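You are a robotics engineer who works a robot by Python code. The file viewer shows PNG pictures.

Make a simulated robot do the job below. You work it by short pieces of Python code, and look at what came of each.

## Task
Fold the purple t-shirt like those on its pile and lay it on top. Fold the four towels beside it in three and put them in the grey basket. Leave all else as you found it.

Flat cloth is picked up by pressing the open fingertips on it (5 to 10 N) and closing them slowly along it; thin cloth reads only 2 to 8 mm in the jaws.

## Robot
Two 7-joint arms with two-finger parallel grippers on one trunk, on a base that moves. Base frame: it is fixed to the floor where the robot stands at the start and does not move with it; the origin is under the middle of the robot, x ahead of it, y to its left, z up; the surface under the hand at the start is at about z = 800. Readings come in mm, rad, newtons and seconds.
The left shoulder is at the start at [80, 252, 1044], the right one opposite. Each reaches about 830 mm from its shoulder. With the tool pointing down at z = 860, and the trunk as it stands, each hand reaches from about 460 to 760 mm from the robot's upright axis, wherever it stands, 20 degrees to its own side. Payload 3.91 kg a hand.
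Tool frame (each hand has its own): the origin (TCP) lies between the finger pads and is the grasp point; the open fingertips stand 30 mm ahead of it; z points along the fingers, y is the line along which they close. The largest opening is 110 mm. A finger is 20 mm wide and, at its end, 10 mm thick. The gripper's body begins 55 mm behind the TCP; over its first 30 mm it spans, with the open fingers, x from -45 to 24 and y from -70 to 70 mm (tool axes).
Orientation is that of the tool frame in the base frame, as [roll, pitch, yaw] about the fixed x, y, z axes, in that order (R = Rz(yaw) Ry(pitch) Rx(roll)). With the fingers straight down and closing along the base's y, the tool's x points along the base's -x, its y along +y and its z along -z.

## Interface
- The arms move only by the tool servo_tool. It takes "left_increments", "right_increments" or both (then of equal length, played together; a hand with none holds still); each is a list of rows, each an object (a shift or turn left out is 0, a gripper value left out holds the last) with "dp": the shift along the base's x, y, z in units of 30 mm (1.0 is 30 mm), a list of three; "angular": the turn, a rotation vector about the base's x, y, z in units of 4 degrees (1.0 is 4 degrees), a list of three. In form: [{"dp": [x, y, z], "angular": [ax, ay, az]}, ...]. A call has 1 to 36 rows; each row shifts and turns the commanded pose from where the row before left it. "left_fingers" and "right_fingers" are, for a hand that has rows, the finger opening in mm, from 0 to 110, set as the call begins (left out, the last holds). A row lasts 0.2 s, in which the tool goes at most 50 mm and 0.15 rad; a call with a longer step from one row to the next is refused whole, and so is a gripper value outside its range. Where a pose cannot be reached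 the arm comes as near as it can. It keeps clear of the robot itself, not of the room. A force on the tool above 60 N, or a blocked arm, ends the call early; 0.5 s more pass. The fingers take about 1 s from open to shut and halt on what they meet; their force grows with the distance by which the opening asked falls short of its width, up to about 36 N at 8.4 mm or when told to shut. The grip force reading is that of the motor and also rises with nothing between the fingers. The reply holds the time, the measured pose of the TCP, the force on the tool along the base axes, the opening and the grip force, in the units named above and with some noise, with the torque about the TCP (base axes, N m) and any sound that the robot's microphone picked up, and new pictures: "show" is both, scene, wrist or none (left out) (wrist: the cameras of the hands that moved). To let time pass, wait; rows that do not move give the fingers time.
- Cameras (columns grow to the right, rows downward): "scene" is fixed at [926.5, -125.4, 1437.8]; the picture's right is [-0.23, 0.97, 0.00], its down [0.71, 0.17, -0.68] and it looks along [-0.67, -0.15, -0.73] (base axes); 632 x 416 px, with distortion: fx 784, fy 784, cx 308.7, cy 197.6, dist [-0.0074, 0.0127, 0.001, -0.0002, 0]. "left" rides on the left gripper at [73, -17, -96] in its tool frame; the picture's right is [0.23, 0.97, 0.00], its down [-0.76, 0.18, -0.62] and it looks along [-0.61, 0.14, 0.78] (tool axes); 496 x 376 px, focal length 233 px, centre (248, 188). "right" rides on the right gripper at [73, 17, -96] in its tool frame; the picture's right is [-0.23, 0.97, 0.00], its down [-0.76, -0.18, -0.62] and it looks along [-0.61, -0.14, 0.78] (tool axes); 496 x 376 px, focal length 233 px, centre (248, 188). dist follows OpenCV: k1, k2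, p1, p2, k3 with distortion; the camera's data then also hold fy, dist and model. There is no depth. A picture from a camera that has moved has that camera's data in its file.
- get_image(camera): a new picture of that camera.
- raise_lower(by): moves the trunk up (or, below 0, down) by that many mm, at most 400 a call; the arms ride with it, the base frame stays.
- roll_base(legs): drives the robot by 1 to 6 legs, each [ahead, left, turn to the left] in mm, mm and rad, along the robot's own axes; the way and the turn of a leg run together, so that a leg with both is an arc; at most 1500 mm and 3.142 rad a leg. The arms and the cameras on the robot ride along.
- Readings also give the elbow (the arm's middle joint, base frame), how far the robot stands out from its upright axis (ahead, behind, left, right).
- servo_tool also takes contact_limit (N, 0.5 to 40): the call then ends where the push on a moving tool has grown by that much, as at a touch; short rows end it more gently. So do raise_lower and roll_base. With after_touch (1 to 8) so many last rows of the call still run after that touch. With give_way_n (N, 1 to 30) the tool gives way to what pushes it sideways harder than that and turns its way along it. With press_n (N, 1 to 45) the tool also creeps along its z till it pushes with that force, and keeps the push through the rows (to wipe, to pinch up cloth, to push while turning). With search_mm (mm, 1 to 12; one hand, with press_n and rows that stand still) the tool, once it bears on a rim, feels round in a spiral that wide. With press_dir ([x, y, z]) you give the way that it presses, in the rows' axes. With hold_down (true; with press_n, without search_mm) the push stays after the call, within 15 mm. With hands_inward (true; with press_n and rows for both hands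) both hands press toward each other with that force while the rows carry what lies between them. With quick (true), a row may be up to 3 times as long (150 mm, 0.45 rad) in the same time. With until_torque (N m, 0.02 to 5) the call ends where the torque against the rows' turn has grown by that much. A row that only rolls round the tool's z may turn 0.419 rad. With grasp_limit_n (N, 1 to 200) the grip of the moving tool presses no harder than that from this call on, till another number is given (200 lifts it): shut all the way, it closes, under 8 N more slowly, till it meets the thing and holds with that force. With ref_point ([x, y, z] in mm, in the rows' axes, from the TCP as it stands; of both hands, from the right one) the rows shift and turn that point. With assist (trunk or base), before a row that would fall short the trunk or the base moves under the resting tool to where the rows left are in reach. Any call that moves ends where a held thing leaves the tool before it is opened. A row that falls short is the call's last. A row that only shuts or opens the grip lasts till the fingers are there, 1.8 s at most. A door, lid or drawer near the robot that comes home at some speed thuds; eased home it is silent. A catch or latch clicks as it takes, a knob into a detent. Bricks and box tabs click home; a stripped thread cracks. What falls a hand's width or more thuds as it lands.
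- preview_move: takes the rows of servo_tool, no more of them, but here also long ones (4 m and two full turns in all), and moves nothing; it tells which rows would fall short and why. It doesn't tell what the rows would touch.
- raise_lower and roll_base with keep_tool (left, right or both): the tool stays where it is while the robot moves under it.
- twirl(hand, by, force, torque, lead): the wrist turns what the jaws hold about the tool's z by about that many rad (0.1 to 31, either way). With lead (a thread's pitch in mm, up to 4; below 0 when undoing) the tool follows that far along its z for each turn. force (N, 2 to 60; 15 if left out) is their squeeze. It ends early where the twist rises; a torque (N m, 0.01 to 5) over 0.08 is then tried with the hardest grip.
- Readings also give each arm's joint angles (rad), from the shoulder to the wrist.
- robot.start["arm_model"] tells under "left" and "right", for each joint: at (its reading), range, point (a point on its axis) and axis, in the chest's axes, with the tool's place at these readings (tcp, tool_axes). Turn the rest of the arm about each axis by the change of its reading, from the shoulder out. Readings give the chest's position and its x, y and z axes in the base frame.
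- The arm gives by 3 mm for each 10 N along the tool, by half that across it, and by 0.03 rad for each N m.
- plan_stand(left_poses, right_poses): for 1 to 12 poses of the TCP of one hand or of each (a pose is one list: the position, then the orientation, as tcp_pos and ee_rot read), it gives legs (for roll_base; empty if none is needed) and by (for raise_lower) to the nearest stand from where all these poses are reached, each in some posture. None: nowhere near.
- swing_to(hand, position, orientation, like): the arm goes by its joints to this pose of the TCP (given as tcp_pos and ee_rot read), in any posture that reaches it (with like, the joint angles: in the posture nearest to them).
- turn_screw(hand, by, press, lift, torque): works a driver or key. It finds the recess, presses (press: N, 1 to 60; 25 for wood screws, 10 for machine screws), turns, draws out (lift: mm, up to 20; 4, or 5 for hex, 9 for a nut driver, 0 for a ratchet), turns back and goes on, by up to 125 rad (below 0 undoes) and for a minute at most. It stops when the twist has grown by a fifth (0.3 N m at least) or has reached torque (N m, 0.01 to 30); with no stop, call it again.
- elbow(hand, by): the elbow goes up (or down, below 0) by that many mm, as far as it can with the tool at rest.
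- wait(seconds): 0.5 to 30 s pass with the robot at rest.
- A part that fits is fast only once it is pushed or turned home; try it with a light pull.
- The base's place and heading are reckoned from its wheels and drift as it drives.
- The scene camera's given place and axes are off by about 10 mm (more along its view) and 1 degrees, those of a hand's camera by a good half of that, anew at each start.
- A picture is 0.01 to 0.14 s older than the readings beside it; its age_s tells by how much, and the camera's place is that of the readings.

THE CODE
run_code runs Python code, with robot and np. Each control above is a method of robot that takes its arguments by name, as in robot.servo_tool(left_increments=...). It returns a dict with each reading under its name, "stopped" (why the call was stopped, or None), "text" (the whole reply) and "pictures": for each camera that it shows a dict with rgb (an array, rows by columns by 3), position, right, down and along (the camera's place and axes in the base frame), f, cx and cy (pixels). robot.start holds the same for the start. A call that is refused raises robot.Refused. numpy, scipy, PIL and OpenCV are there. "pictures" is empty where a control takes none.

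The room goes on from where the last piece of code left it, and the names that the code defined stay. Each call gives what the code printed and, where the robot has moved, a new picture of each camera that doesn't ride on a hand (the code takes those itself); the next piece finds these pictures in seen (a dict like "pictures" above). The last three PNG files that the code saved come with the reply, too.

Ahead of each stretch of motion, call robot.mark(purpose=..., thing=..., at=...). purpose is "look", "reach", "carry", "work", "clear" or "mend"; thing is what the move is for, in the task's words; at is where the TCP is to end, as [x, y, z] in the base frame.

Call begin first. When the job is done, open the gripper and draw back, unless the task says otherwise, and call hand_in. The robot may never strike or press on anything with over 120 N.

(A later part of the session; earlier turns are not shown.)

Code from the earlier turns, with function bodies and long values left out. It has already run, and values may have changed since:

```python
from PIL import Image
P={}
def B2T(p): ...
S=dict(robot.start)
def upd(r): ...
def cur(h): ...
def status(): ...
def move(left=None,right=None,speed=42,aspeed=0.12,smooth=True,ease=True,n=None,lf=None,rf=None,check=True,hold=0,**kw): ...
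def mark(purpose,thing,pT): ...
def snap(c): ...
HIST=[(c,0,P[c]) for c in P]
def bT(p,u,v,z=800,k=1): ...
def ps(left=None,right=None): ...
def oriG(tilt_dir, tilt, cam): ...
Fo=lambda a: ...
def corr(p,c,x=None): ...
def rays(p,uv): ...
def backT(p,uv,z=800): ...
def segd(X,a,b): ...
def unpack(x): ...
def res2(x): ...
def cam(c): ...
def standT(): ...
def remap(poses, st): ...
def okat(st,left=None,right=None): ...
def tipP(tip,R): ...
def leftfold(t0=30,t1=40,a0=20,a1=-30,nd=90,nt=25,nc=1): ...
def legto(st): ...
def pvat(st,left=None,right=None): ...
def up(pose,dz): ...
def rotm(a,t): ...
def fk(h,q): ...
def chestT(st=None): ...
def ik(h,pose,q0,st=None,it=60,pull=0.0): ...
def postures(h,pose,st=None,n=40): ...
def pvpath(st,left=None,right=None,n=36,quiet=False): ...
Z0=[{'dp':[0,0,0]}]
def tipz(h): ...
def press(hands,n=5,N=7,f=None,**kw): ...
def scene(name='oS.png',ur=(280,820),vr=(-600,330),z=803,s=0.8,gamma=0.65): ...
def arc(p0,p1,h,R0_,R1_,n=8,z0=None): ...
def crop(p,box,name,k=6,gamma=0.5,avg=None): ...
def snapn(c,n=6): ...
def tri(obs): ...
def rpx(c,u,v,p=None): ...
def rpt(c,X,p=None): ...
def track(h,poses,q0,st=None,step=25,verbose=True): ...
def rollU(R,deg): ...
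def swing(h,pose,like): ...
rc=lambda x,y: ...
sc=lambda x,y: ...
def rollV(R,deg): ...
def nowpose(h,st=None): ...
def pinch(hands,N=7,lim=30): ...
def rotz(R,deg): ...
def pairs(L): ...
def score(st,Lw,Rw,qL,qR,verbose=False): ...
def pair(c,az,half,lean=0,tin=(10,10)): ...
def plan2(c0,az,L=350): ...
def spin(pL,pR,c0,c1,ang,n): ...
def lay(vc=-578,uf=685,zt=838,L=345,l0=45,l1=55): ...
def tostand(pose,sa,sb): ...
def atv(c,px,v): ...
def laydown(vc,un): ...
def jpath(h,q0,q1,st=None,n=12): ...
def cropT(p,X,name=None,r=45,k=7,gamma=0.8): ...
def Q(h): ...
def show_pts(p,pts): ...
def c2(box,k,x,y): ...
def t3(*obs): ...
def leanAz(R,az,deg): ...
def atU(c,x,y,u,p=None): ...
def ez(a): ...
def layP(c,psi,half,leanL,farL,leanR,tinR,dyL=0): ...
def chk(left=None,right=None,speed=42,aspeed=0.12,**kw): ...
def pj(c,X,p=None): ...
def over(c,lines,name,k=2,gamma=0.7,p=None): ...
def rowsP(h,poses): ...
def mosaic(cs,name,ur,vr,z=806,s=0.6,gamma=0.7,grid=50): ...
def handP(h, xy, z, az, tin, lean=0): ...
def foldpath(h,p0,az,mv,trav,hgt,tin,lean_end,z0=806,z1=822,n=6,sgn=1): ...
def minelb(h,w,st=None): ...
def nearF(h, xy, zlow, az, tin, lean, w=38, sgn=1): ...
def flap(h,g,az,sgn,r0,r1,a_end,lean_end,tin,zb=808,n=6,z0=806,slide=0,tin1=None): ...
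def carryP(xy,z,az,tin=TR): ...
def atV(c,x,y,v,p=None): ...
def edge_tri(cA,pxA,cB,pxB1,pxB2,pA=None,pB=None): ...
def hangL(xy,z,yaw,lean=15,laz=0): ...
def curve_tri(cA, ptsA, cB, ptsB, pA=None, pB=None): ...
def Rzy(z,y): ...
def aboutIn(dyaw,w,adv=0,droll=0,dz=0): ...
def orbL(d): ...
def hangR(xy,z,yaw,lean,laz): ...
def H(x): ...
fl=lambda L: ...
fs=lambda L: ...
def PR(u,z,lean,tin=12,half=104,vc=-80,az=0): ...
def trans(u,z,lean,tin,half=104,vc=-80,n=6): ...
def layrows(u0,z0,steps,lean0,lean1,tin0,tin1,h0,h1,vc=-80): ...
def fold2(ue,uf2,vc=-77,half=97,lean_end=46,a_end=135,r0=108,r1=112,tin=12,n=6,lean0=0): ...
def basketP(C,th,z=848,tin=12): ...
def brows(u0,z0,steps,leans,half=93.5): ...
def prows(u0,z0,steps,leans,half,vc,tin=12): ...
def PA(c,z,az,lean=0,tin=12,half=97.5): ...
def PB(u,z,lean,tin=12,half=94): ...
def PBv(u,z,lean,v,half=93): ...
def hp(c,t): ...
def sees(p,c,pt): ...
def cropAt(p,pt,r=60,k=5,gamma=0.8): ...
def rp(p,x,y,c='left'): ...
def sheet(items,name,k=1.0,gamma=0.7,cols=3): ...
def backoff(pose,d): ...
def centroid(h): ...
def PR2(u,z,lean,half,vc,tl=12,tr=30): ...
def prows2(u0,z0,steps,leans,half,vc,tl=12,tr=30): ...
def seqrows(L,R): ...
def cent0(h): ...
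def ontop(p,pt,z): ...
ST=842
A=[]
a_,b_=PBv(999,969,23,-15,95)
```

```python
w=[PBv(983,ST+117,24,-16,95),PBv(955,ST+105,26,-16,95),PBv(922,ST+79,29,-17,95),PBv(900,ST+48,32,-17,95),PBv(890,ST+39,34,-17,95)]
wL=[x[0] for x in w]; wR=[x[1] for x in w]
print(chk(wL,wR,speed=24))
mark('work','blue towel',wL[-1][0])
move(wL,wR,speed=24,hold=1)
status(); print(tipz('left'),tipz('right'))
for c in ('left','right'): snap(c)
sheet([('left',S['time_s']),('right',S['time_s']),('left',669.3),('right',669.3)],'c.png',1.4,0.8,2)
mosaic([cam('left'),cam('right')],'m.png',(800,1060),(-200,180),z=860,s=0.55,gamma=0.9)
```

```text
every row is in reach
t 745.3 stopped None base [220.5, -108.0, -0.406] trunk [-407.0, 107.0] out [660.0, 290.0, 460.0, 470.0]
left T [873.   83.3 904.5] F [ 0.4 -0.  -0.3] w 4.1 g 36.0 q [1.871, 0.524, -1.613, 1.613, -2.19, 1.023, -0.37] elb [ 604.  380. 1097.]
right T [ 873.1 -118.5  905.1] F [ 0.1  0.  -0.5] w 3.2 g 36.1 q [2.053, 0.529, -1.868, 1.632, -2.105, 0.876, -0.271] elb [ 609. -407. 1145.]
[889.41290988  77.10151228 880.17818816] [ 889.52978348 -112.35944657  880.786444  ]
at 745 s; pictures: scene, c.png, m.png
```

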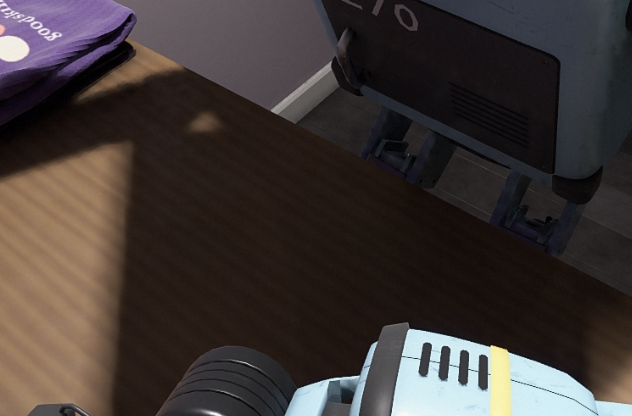

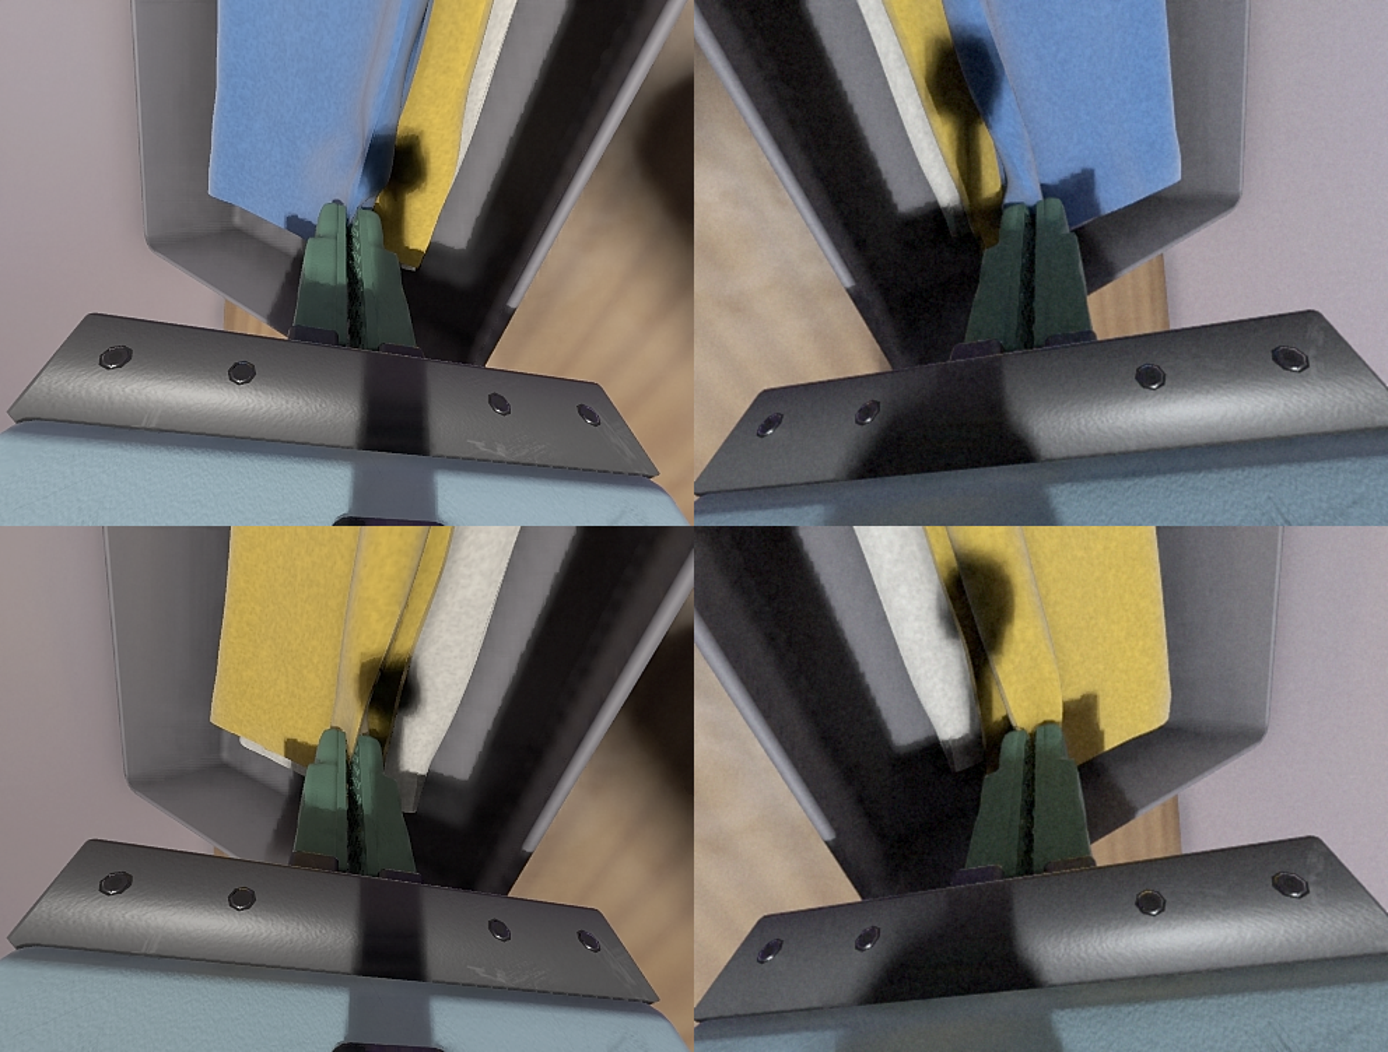

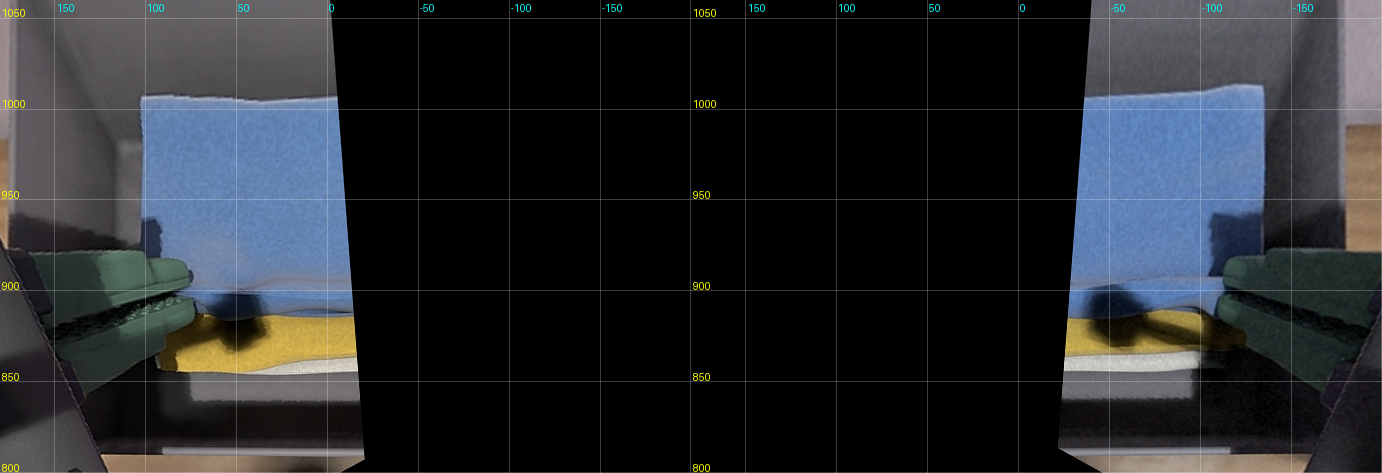

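```python
w=[PBv(886,ST+48,33,-17,95),PBv(880,ST+80,24,-17,95),PBv(880,965,14,-17,95)]
wL=[x[0] for x in w]; wR=[x[1] for x in w]
mark('clear','blue towel',wL[-1][0])
upd(robot.servo_tool(left_increments=Z0*3,right_increments=Z0*3,left_fingers=15,right_fingers=15))
move(wL,wR,speed=24)
status()
for c in ('left','right'): snapn(c,4); HIST.append((c,S['time_s'],P[c]))
sheet([('left',S['time_s']),('right',S['time_s'])],'c.png',1.5,0.8,2)
mosaic([cam('left'),cam('right')],'m.png',(800,1060),(-200,180),z=860,s=0.55,gamma=0.9)
```

```text
t 747.8 stopped None base [220.5, -108.0, -0.406] trunk [-407.0, 107.0] out [670.0, 290.0, 430.0, 440.0]
left T [872.8  84.3 993. ] F [ 0.3  0.  -0.7] w 15.1 g 1.1 q [2.028, 0.426, -1.487, 1.354, -1.653, 1.342, -0.674] elb [ 619.  350. 1148.]
right T [ 873.8 -117.5  993.4] F [-0.4  0.2 -0.6] w 15.3 g 0.0 q [2.187, 0.447, -1.742, 1.368, -1.47, 1.189, -0.675] elb [ 616. -381. 1190.]
at 748 s; pictures: scene, c.png, m.png
```

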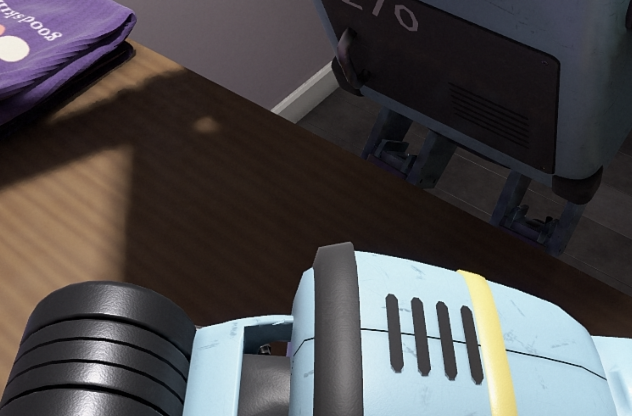

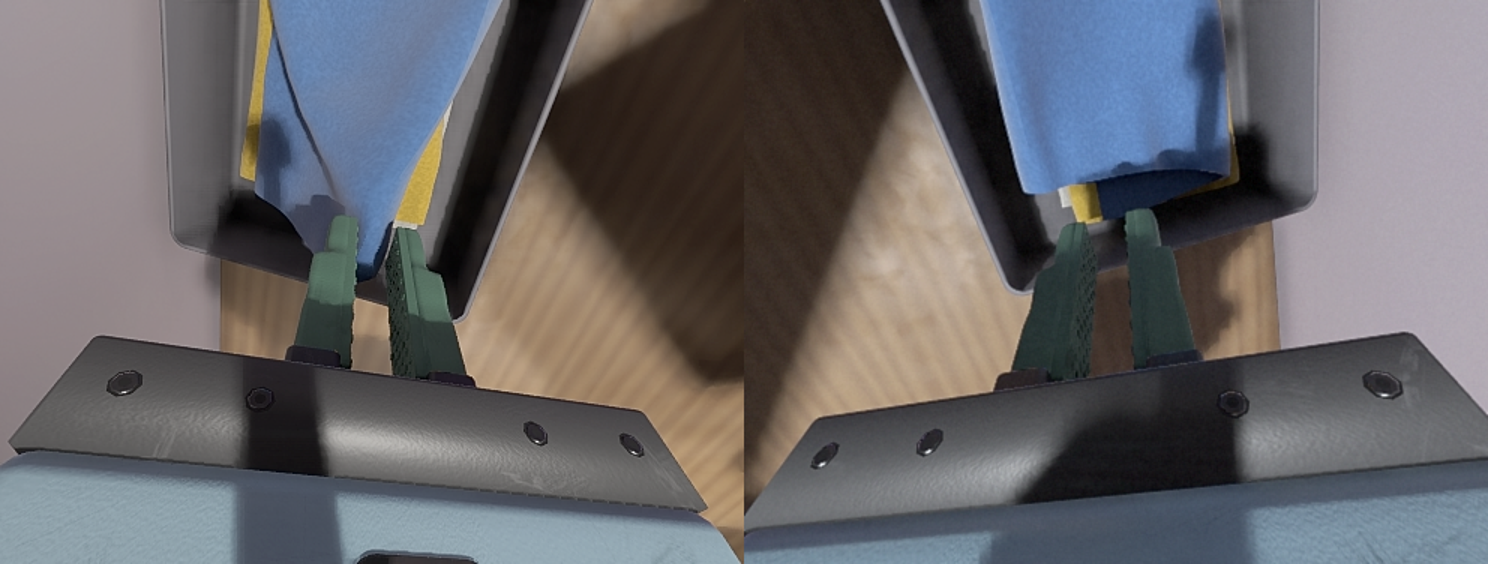

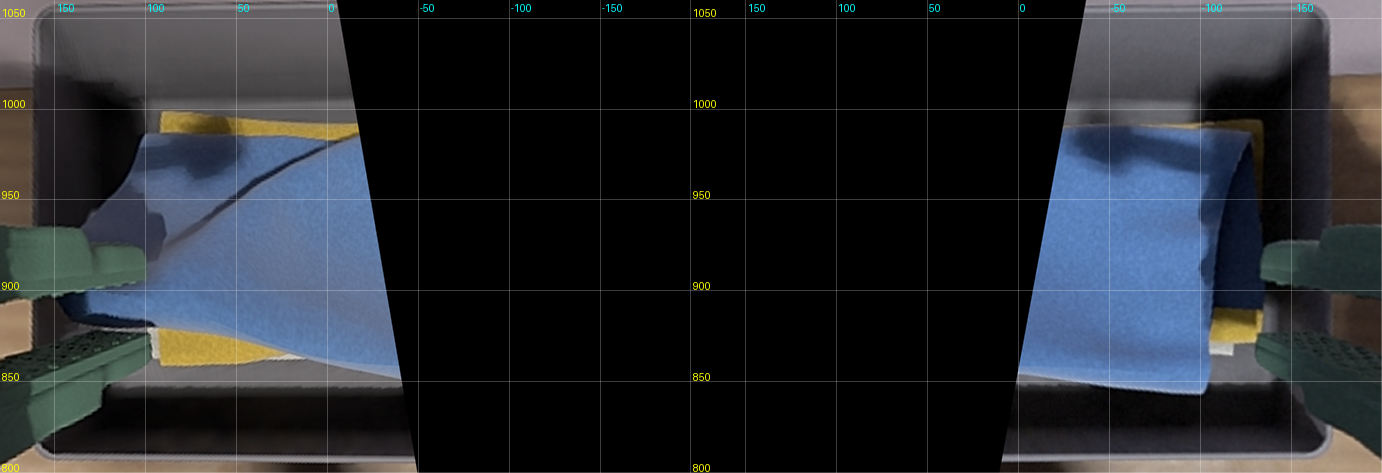

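```python
crop(P['left'],(140,0,350,230),'c.png',4.4,0.8)
crop(P['right'],(140,0,350,230),'c2.png',4.4,0.8)
print(tipz('left'),S['left_contact_force'],S['left_wrist_torque'])
```

```text
[879.85963997  78.08431311 964.52214379] [0.3, -0.1, -0.7] [-0.01, 0.02, -0.02]
at 748 s; pictures: c.png, c2.png
```

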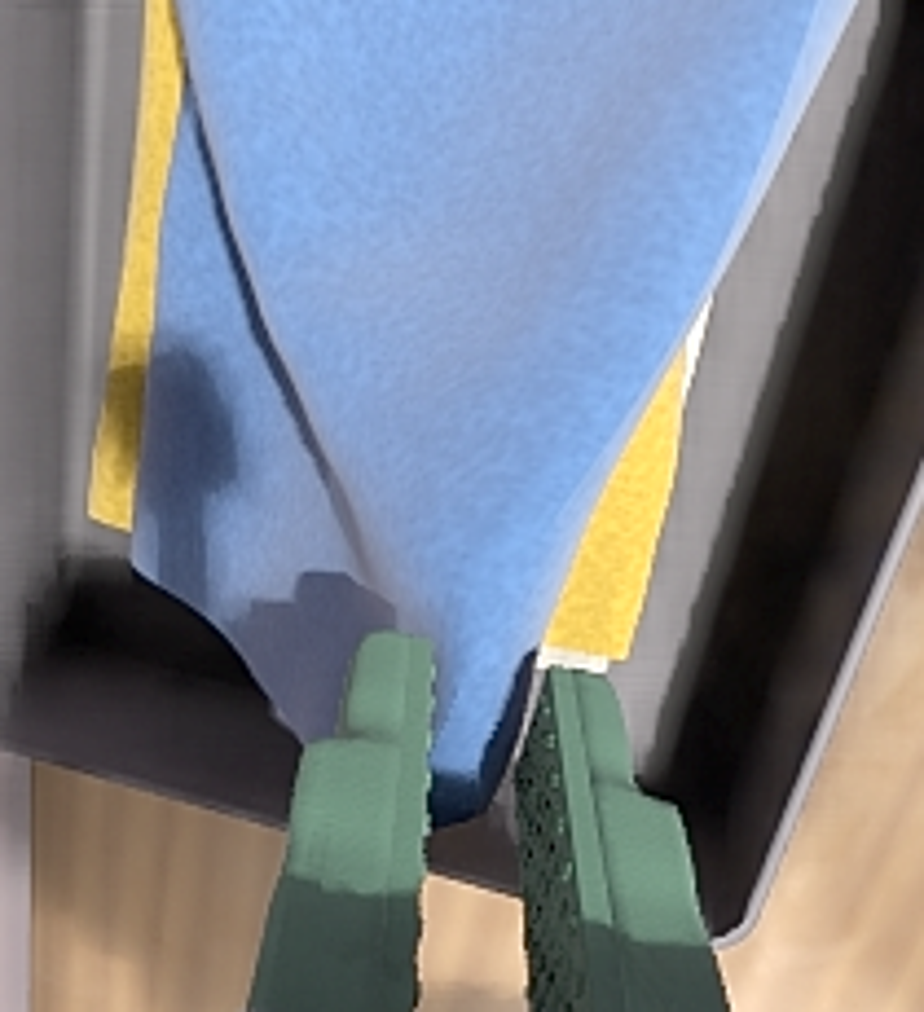

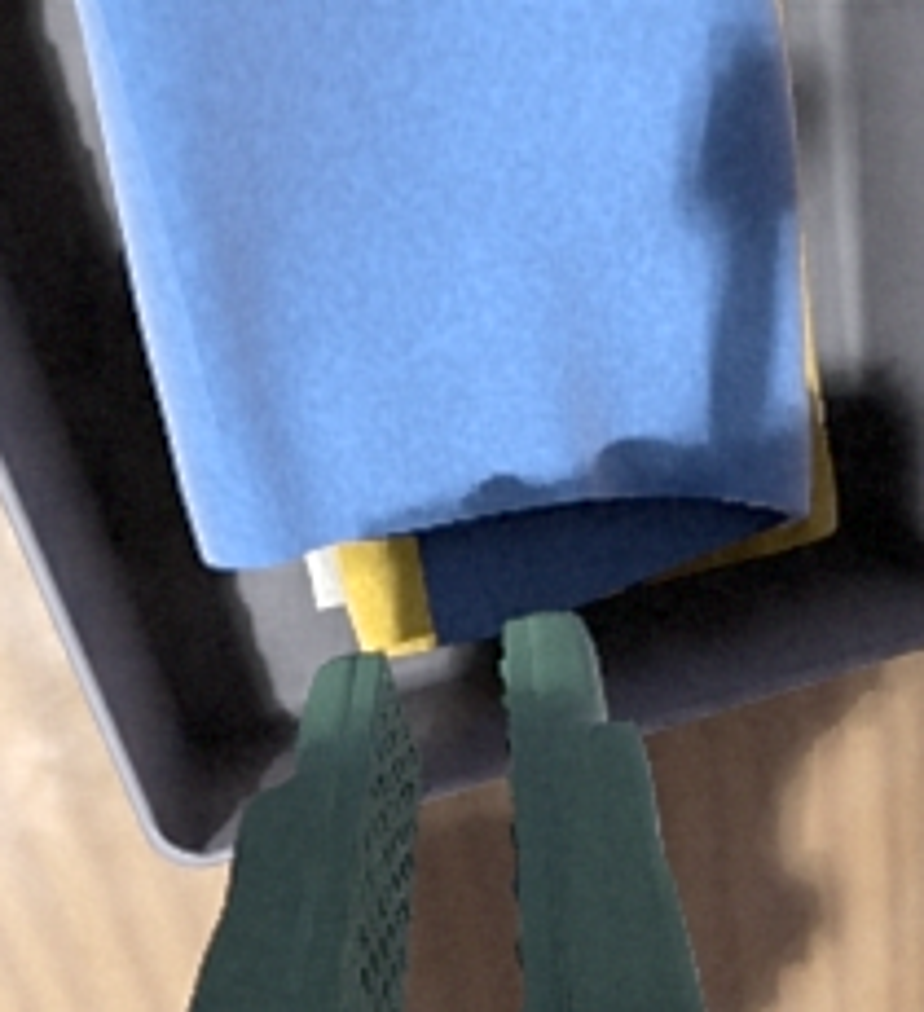

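```python
prevR=cam('right')
pr_=handP('right',(852,-92),928,0,12,6)
mark('mend','blue towel',pr_[0])
move(None,[pr_],rf=26,speed=20)
for c in ('left','right'): snapn(c,4); HIST.append((c,S['time_s'],P[c]))
sheet([('left',S['time_s']),('right',S['time_s'])],'c.png',1.5,0.8,2)
crop(P['right'],(140,0,350,230),'c2.png',4.4,0.8)
mosaic([prevR,cam('right')],'m.png',(800,1020),(-180,20),z=865,s=0.3,gamma=0.8,grid=20)
print(B2T(prevR['position']),B2T(cam('right')['position']))
```

```text
[ 866.79869173  -68.70649086 1102.49460778] [ 857.75121566  -49.42763734 1065.73633838]
at 749 s; pictures: scene, c.png, c2.png, m.png
```

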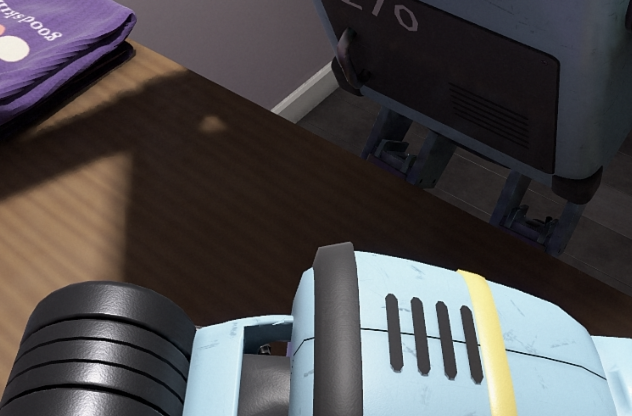

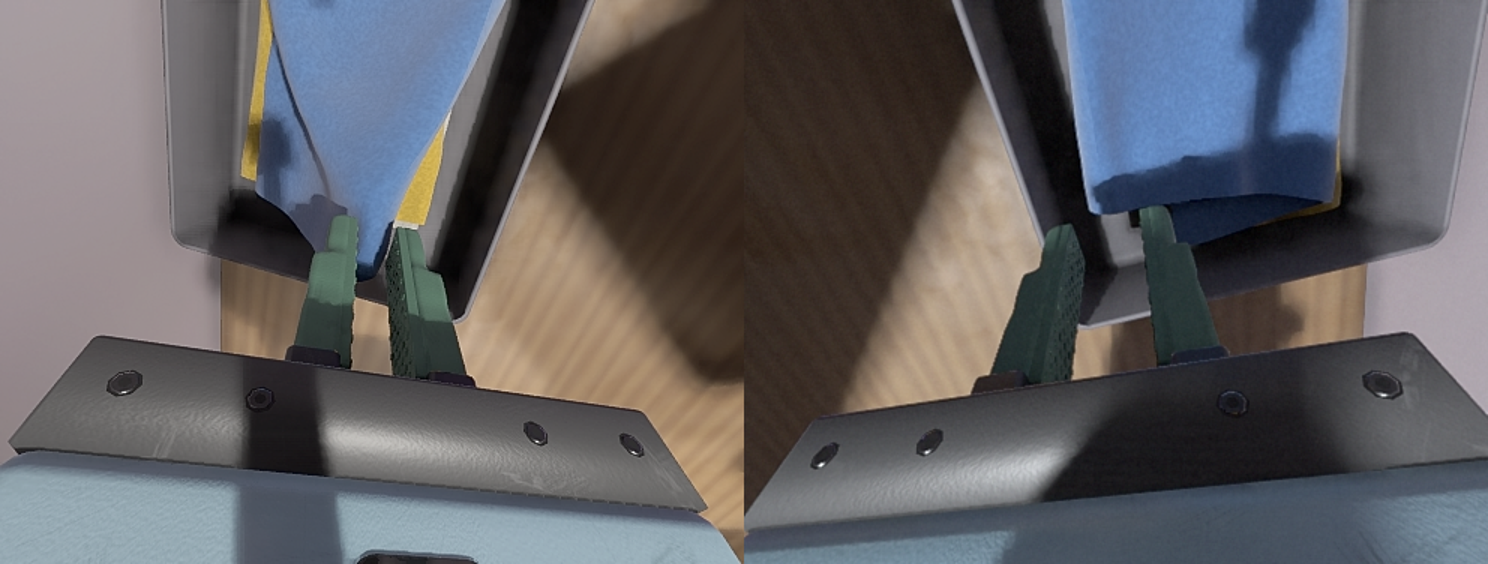

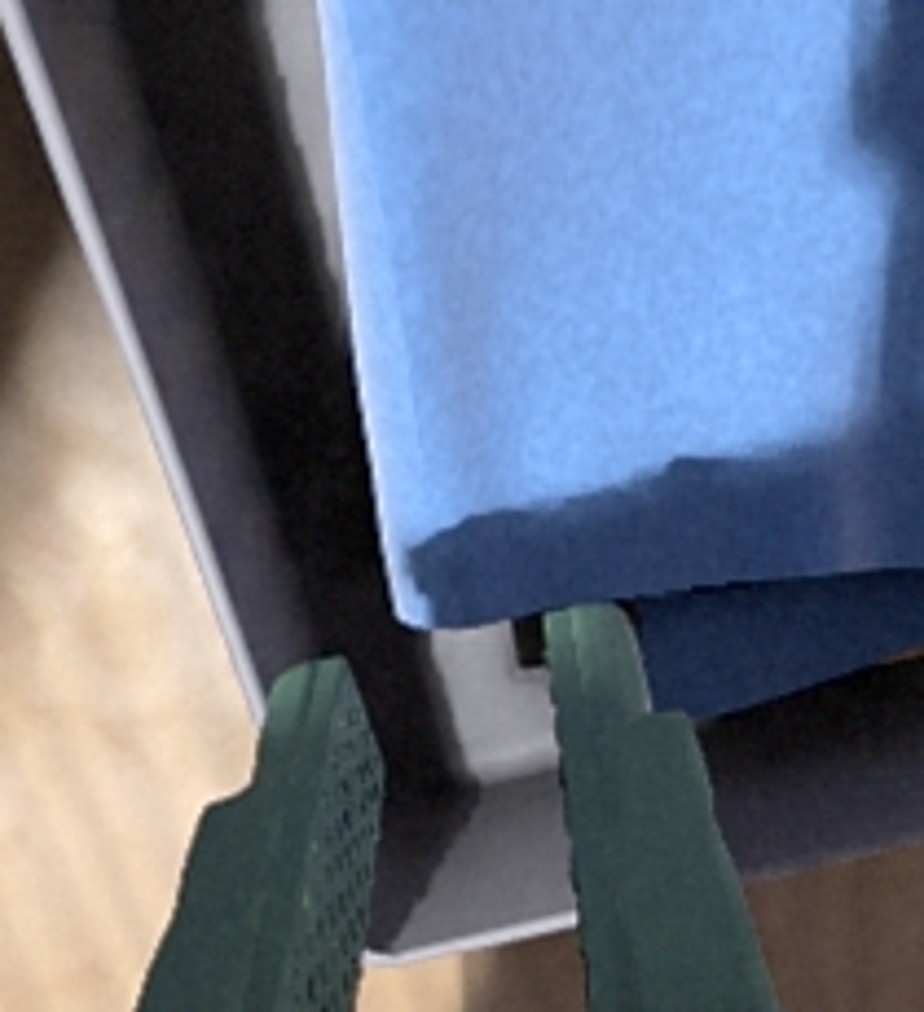

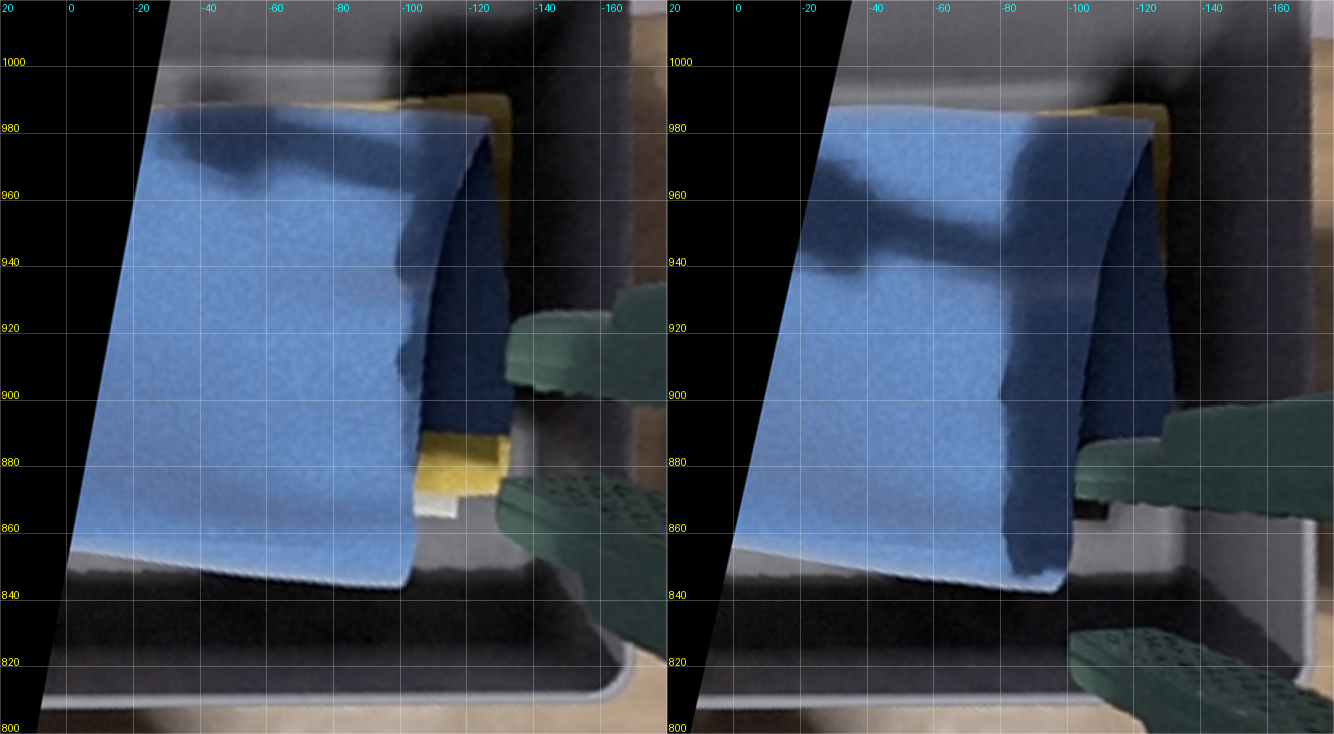

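```python
prevR=cam('right'); prevL=cam('left')
pl_=handP('left',(922,72),992,0,12,16)
pr_=handP('right',(842,-88),918,0,28,32)
print(chk([pl_],[pr_],speed=12))
mark('mend','blue towel',pr_[0])
move([pl_],[pr_],rf=30,speed=12,aspeed=0.08)
for c in ('left','right'): snapn(c,4); HIST.append((c,S['time_s'],P[c]))
status()
sheet([('left',S['time_s']),('right',S['time_s'])],'c.png',1.5,0.8,2)
crop(P['right'],(140,0,350,230),'c2.png',4.4,0.8)
mosaic([cam('left'),cam('right')],'m.png',(800,1020),(-180,140),z=865,s=0.45,gamma=0.8,grid=20)
print(B2T(cam('left')['position']),B2T(cam('right')['position']))
```

```text
every row is in reach
t 751.7 stopped None base [220.5, -108.0, -0.406] trunk [-407.0, 107.0] out [710.0, 290.0, 400.0, 510.0]
left T [ 913.4   77.7 1020.4] F [-0.2  0.  -0.5] w 15.1 g 0.2 q [2.068, 0.316, -1.464, 1.122, -1.637, 1.358, -0.792] elb [ 629.  315. 1161.]
right T [ 827.7 -102.5  940.3] F [-0.2  0.  -0.6] w 30.2 g 0.0 q [2.042, 0.686, -1.775, 1.808, -1.944, 0.71, -0.412] elb [ 584. -452. 1142.]
[ 901.95804285   24.40206376 1133.85598826] [ 782.61421934  -84.50405188 1050.02533838]
at 752 s; pictures: scene, c.png, c2.png, m.png
```

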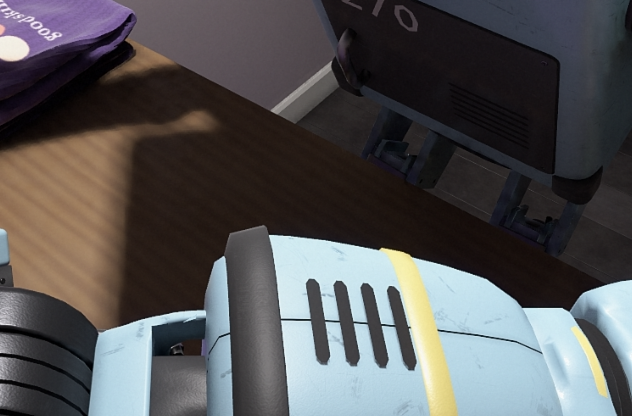

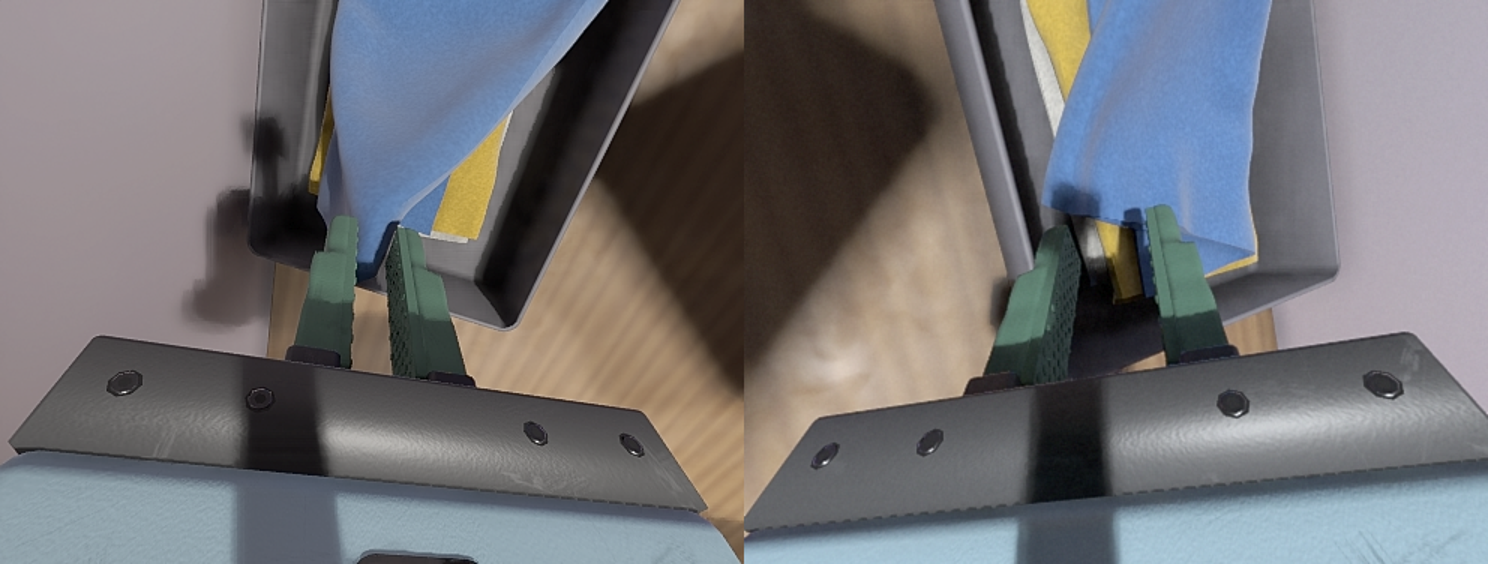

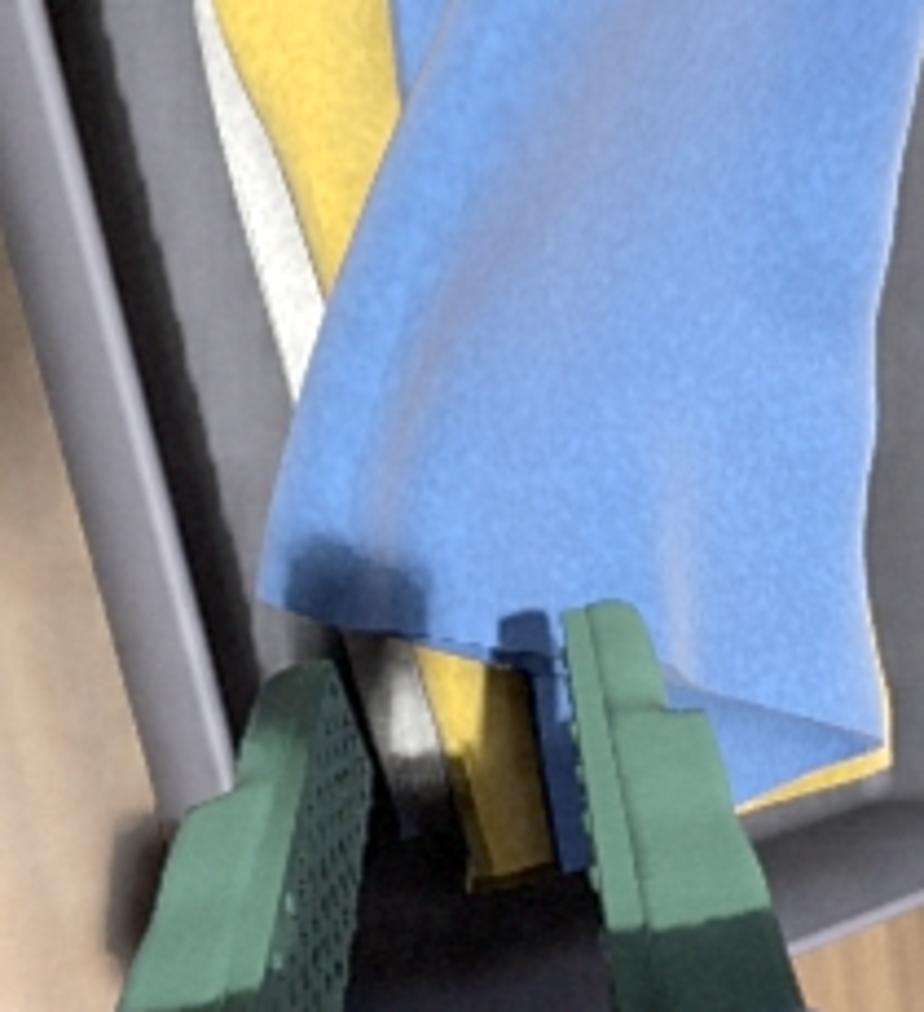

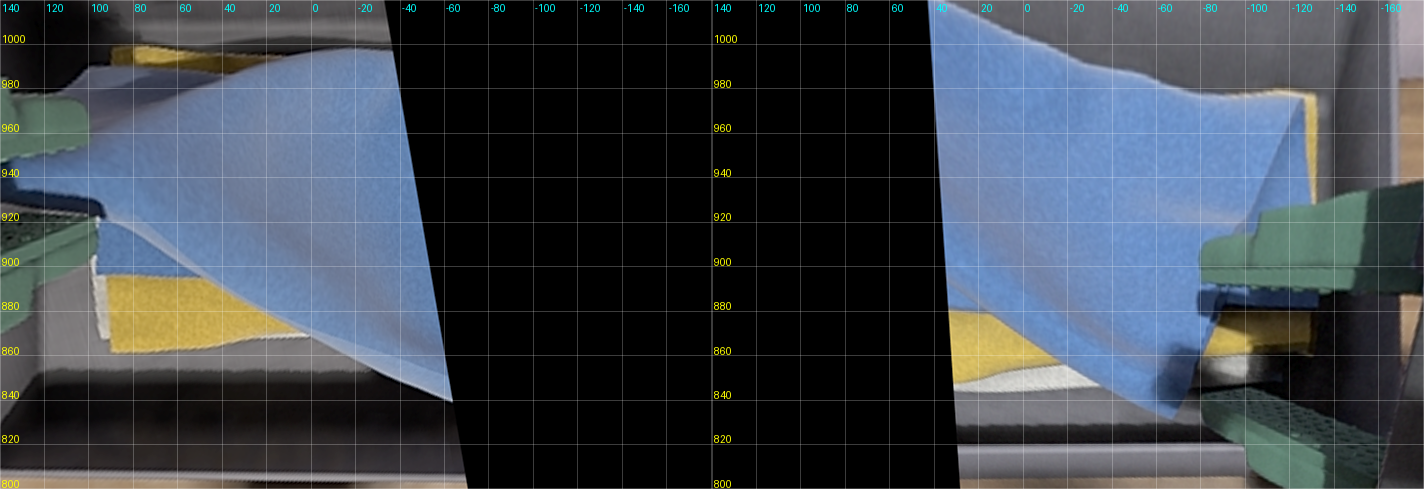

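```python
pl_=handP('left',(998,78),974,0,12,23)
print(chk([pl_],None,speed=14))
mark('mend','blue towel',pl_[0])
move([pl_],None,speed=14,aspeed=0.08)
for c in ('left','right'): snapn(c,4); HIST.append((c,S['time_s'],P[c]))
status()
sheet([('left',S['time_s']),('right',S['time_s'])],'c.png',1.5,0.8,2)
crop(P['right'],(140,0,350,230),'c2.png',4.4,0.8)
mosaic([cam('left'),cam('right')],'m.png',(800,1040),(-180,140),z=865,s=0.45,gamma=0.8,grid=20)
print(B2T(cam('left')['position']),B2T(cam('right')['position']))
```

```text
every row is in reach
t 754.2 stopped None base [220.5, -108.0, -0.406] trunk [-407.0, 107.0] out [780.0, 290.0, 340.0, 510.0]
left T [ 987.1   84.9 1001.1] F [-0.1  0.1 -0.4] w 15.1 g 0.3 q [2.033, 0.147, -1.456, 0.705, -1.679, 1.203, -1.058] elb [ 638.  260. 1150.]
right T [ 827.7 -102.4  940.5] F [-0.2 -0.1 -0.5] w 30.2 g 0.1 q [2.042, 0.684, -1.775, 1.808, -1.943, 0.712, -0.412] elb [ 584. -452. 1142.]
[ 962.15882257   32.17839991 1112.80193435] [ 782.75766328  -84.33224377 1050.1245188 ]
at 754 s; pictures: scene, c.png, c2.png, m.png
```

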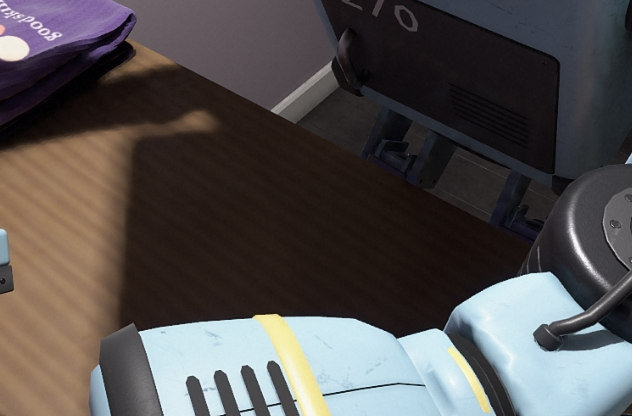

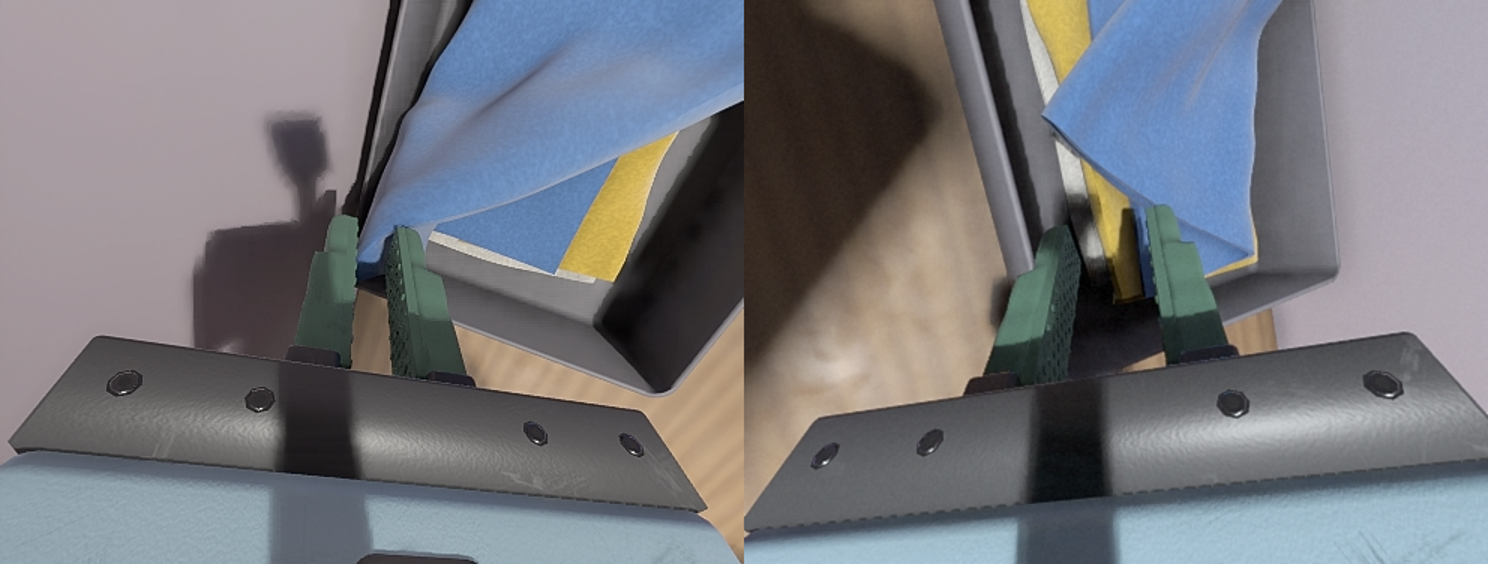

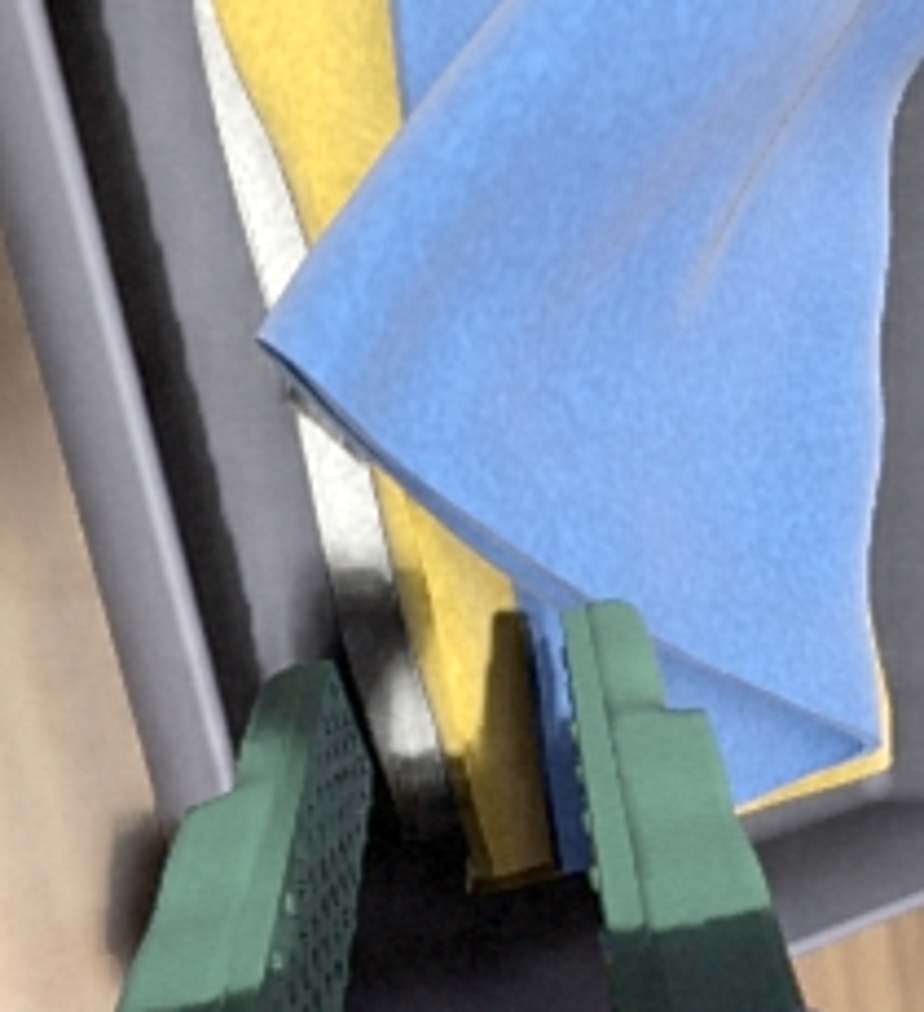

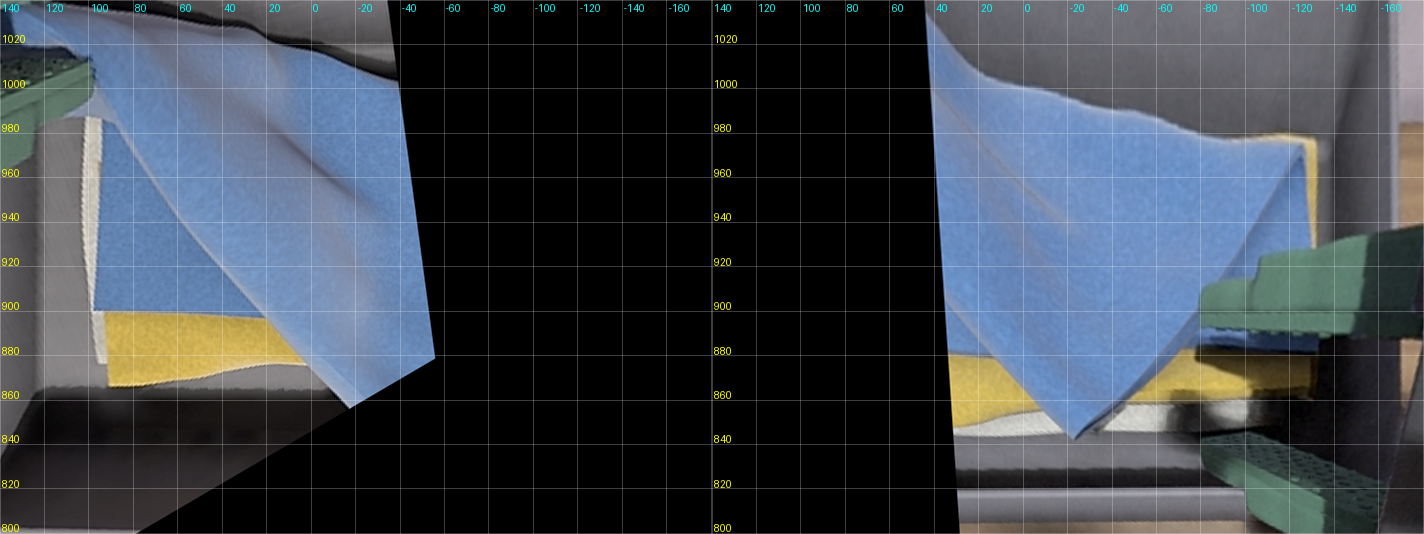

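```python
prevR=cam('right')
gR=handP('right',(875,-13),851,-48,15,15)
pr_=backoff(gR,52)
print(chk(None,[up(backoff(gR,70),0),pr_],speed=20)); 
o=track('right',[nowpose('right'),pr_,gR],Q('right'))
print(B2T(gR[1][:,2]).round(2),B2T(gR[1][:,1]).round(2),B2T(gR[1][:,0]).round(2))
mark('mend','blue towel',gR[0])
move(None,[backoff(gR,70),pr_],rf=44,speed=20,aspeed=0.11)
for c in ('left','right'): snapn(c,4); HIST.append((c,S['time_s'],P[c]))
status()
sheet([('left',S['time_s']),('right',S['time_s'])],'c.png',1.5,0.8,2)
mosaic([prevR,cam('right')],'m.png',(800,1000),(-140,100),z=856,s=0.35,gamma=0.8,grid=20)
print(B2T(cam('left')['position']),B2T(cam('right')['position']))
```

```text
every row is in reach
  [ 2.04  0.68 -1.78  1.81 -1.94  0.71 -0.41] err 0 elb [ 584. -452. 1142.] wr [ 740. -192. 1083.]
  [ 2.04  0.15 -1.71  1.35 -1.89  1.33  0.5 ] err 0 elb [ 640. -283. 1144.] wr [ 777.  -10. 1105.]
  [ 1.96  0.11 -1.75  1.22 -1.93  1.24  0.45] err 0 elb [ 639. -270. 1116.] wr [ 796.  -10. 1056.]
[ 0.36 -0.01 -0.93] [ 0.65 -0.72  0.26] [0.67 0.7  0.25]
t 757.1 stopped None base [220.5, -108.0, -0.406] trunk [-407.0, 107.0] out [780.0, 290.0, 340.0, 340.0]
left T [ 987.1   84.7 1001.5] F [ 0.2  0.1 -0.2] w 15.1 g 0.2 q [2.035, 0.147, -1.456, 0.705, -1.679, 1.204, -1.058] elb [ 639.  259. 1150.]
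right T [846.2 -11.8 927.4] F [-0.4  0.1 -0.2] w 44.2 g 0.0 q [2.033, 0.141, -1.705, 1.344, -1.895, 1.34, 0.504] elb [ 640. -281. 1143.]
[ 962.00348386   31.78319291 1112.90160877] [ 873.83273487   24.42104122 1038.07790921]
at 757 s; pictures: scene, c.png, m.png
```

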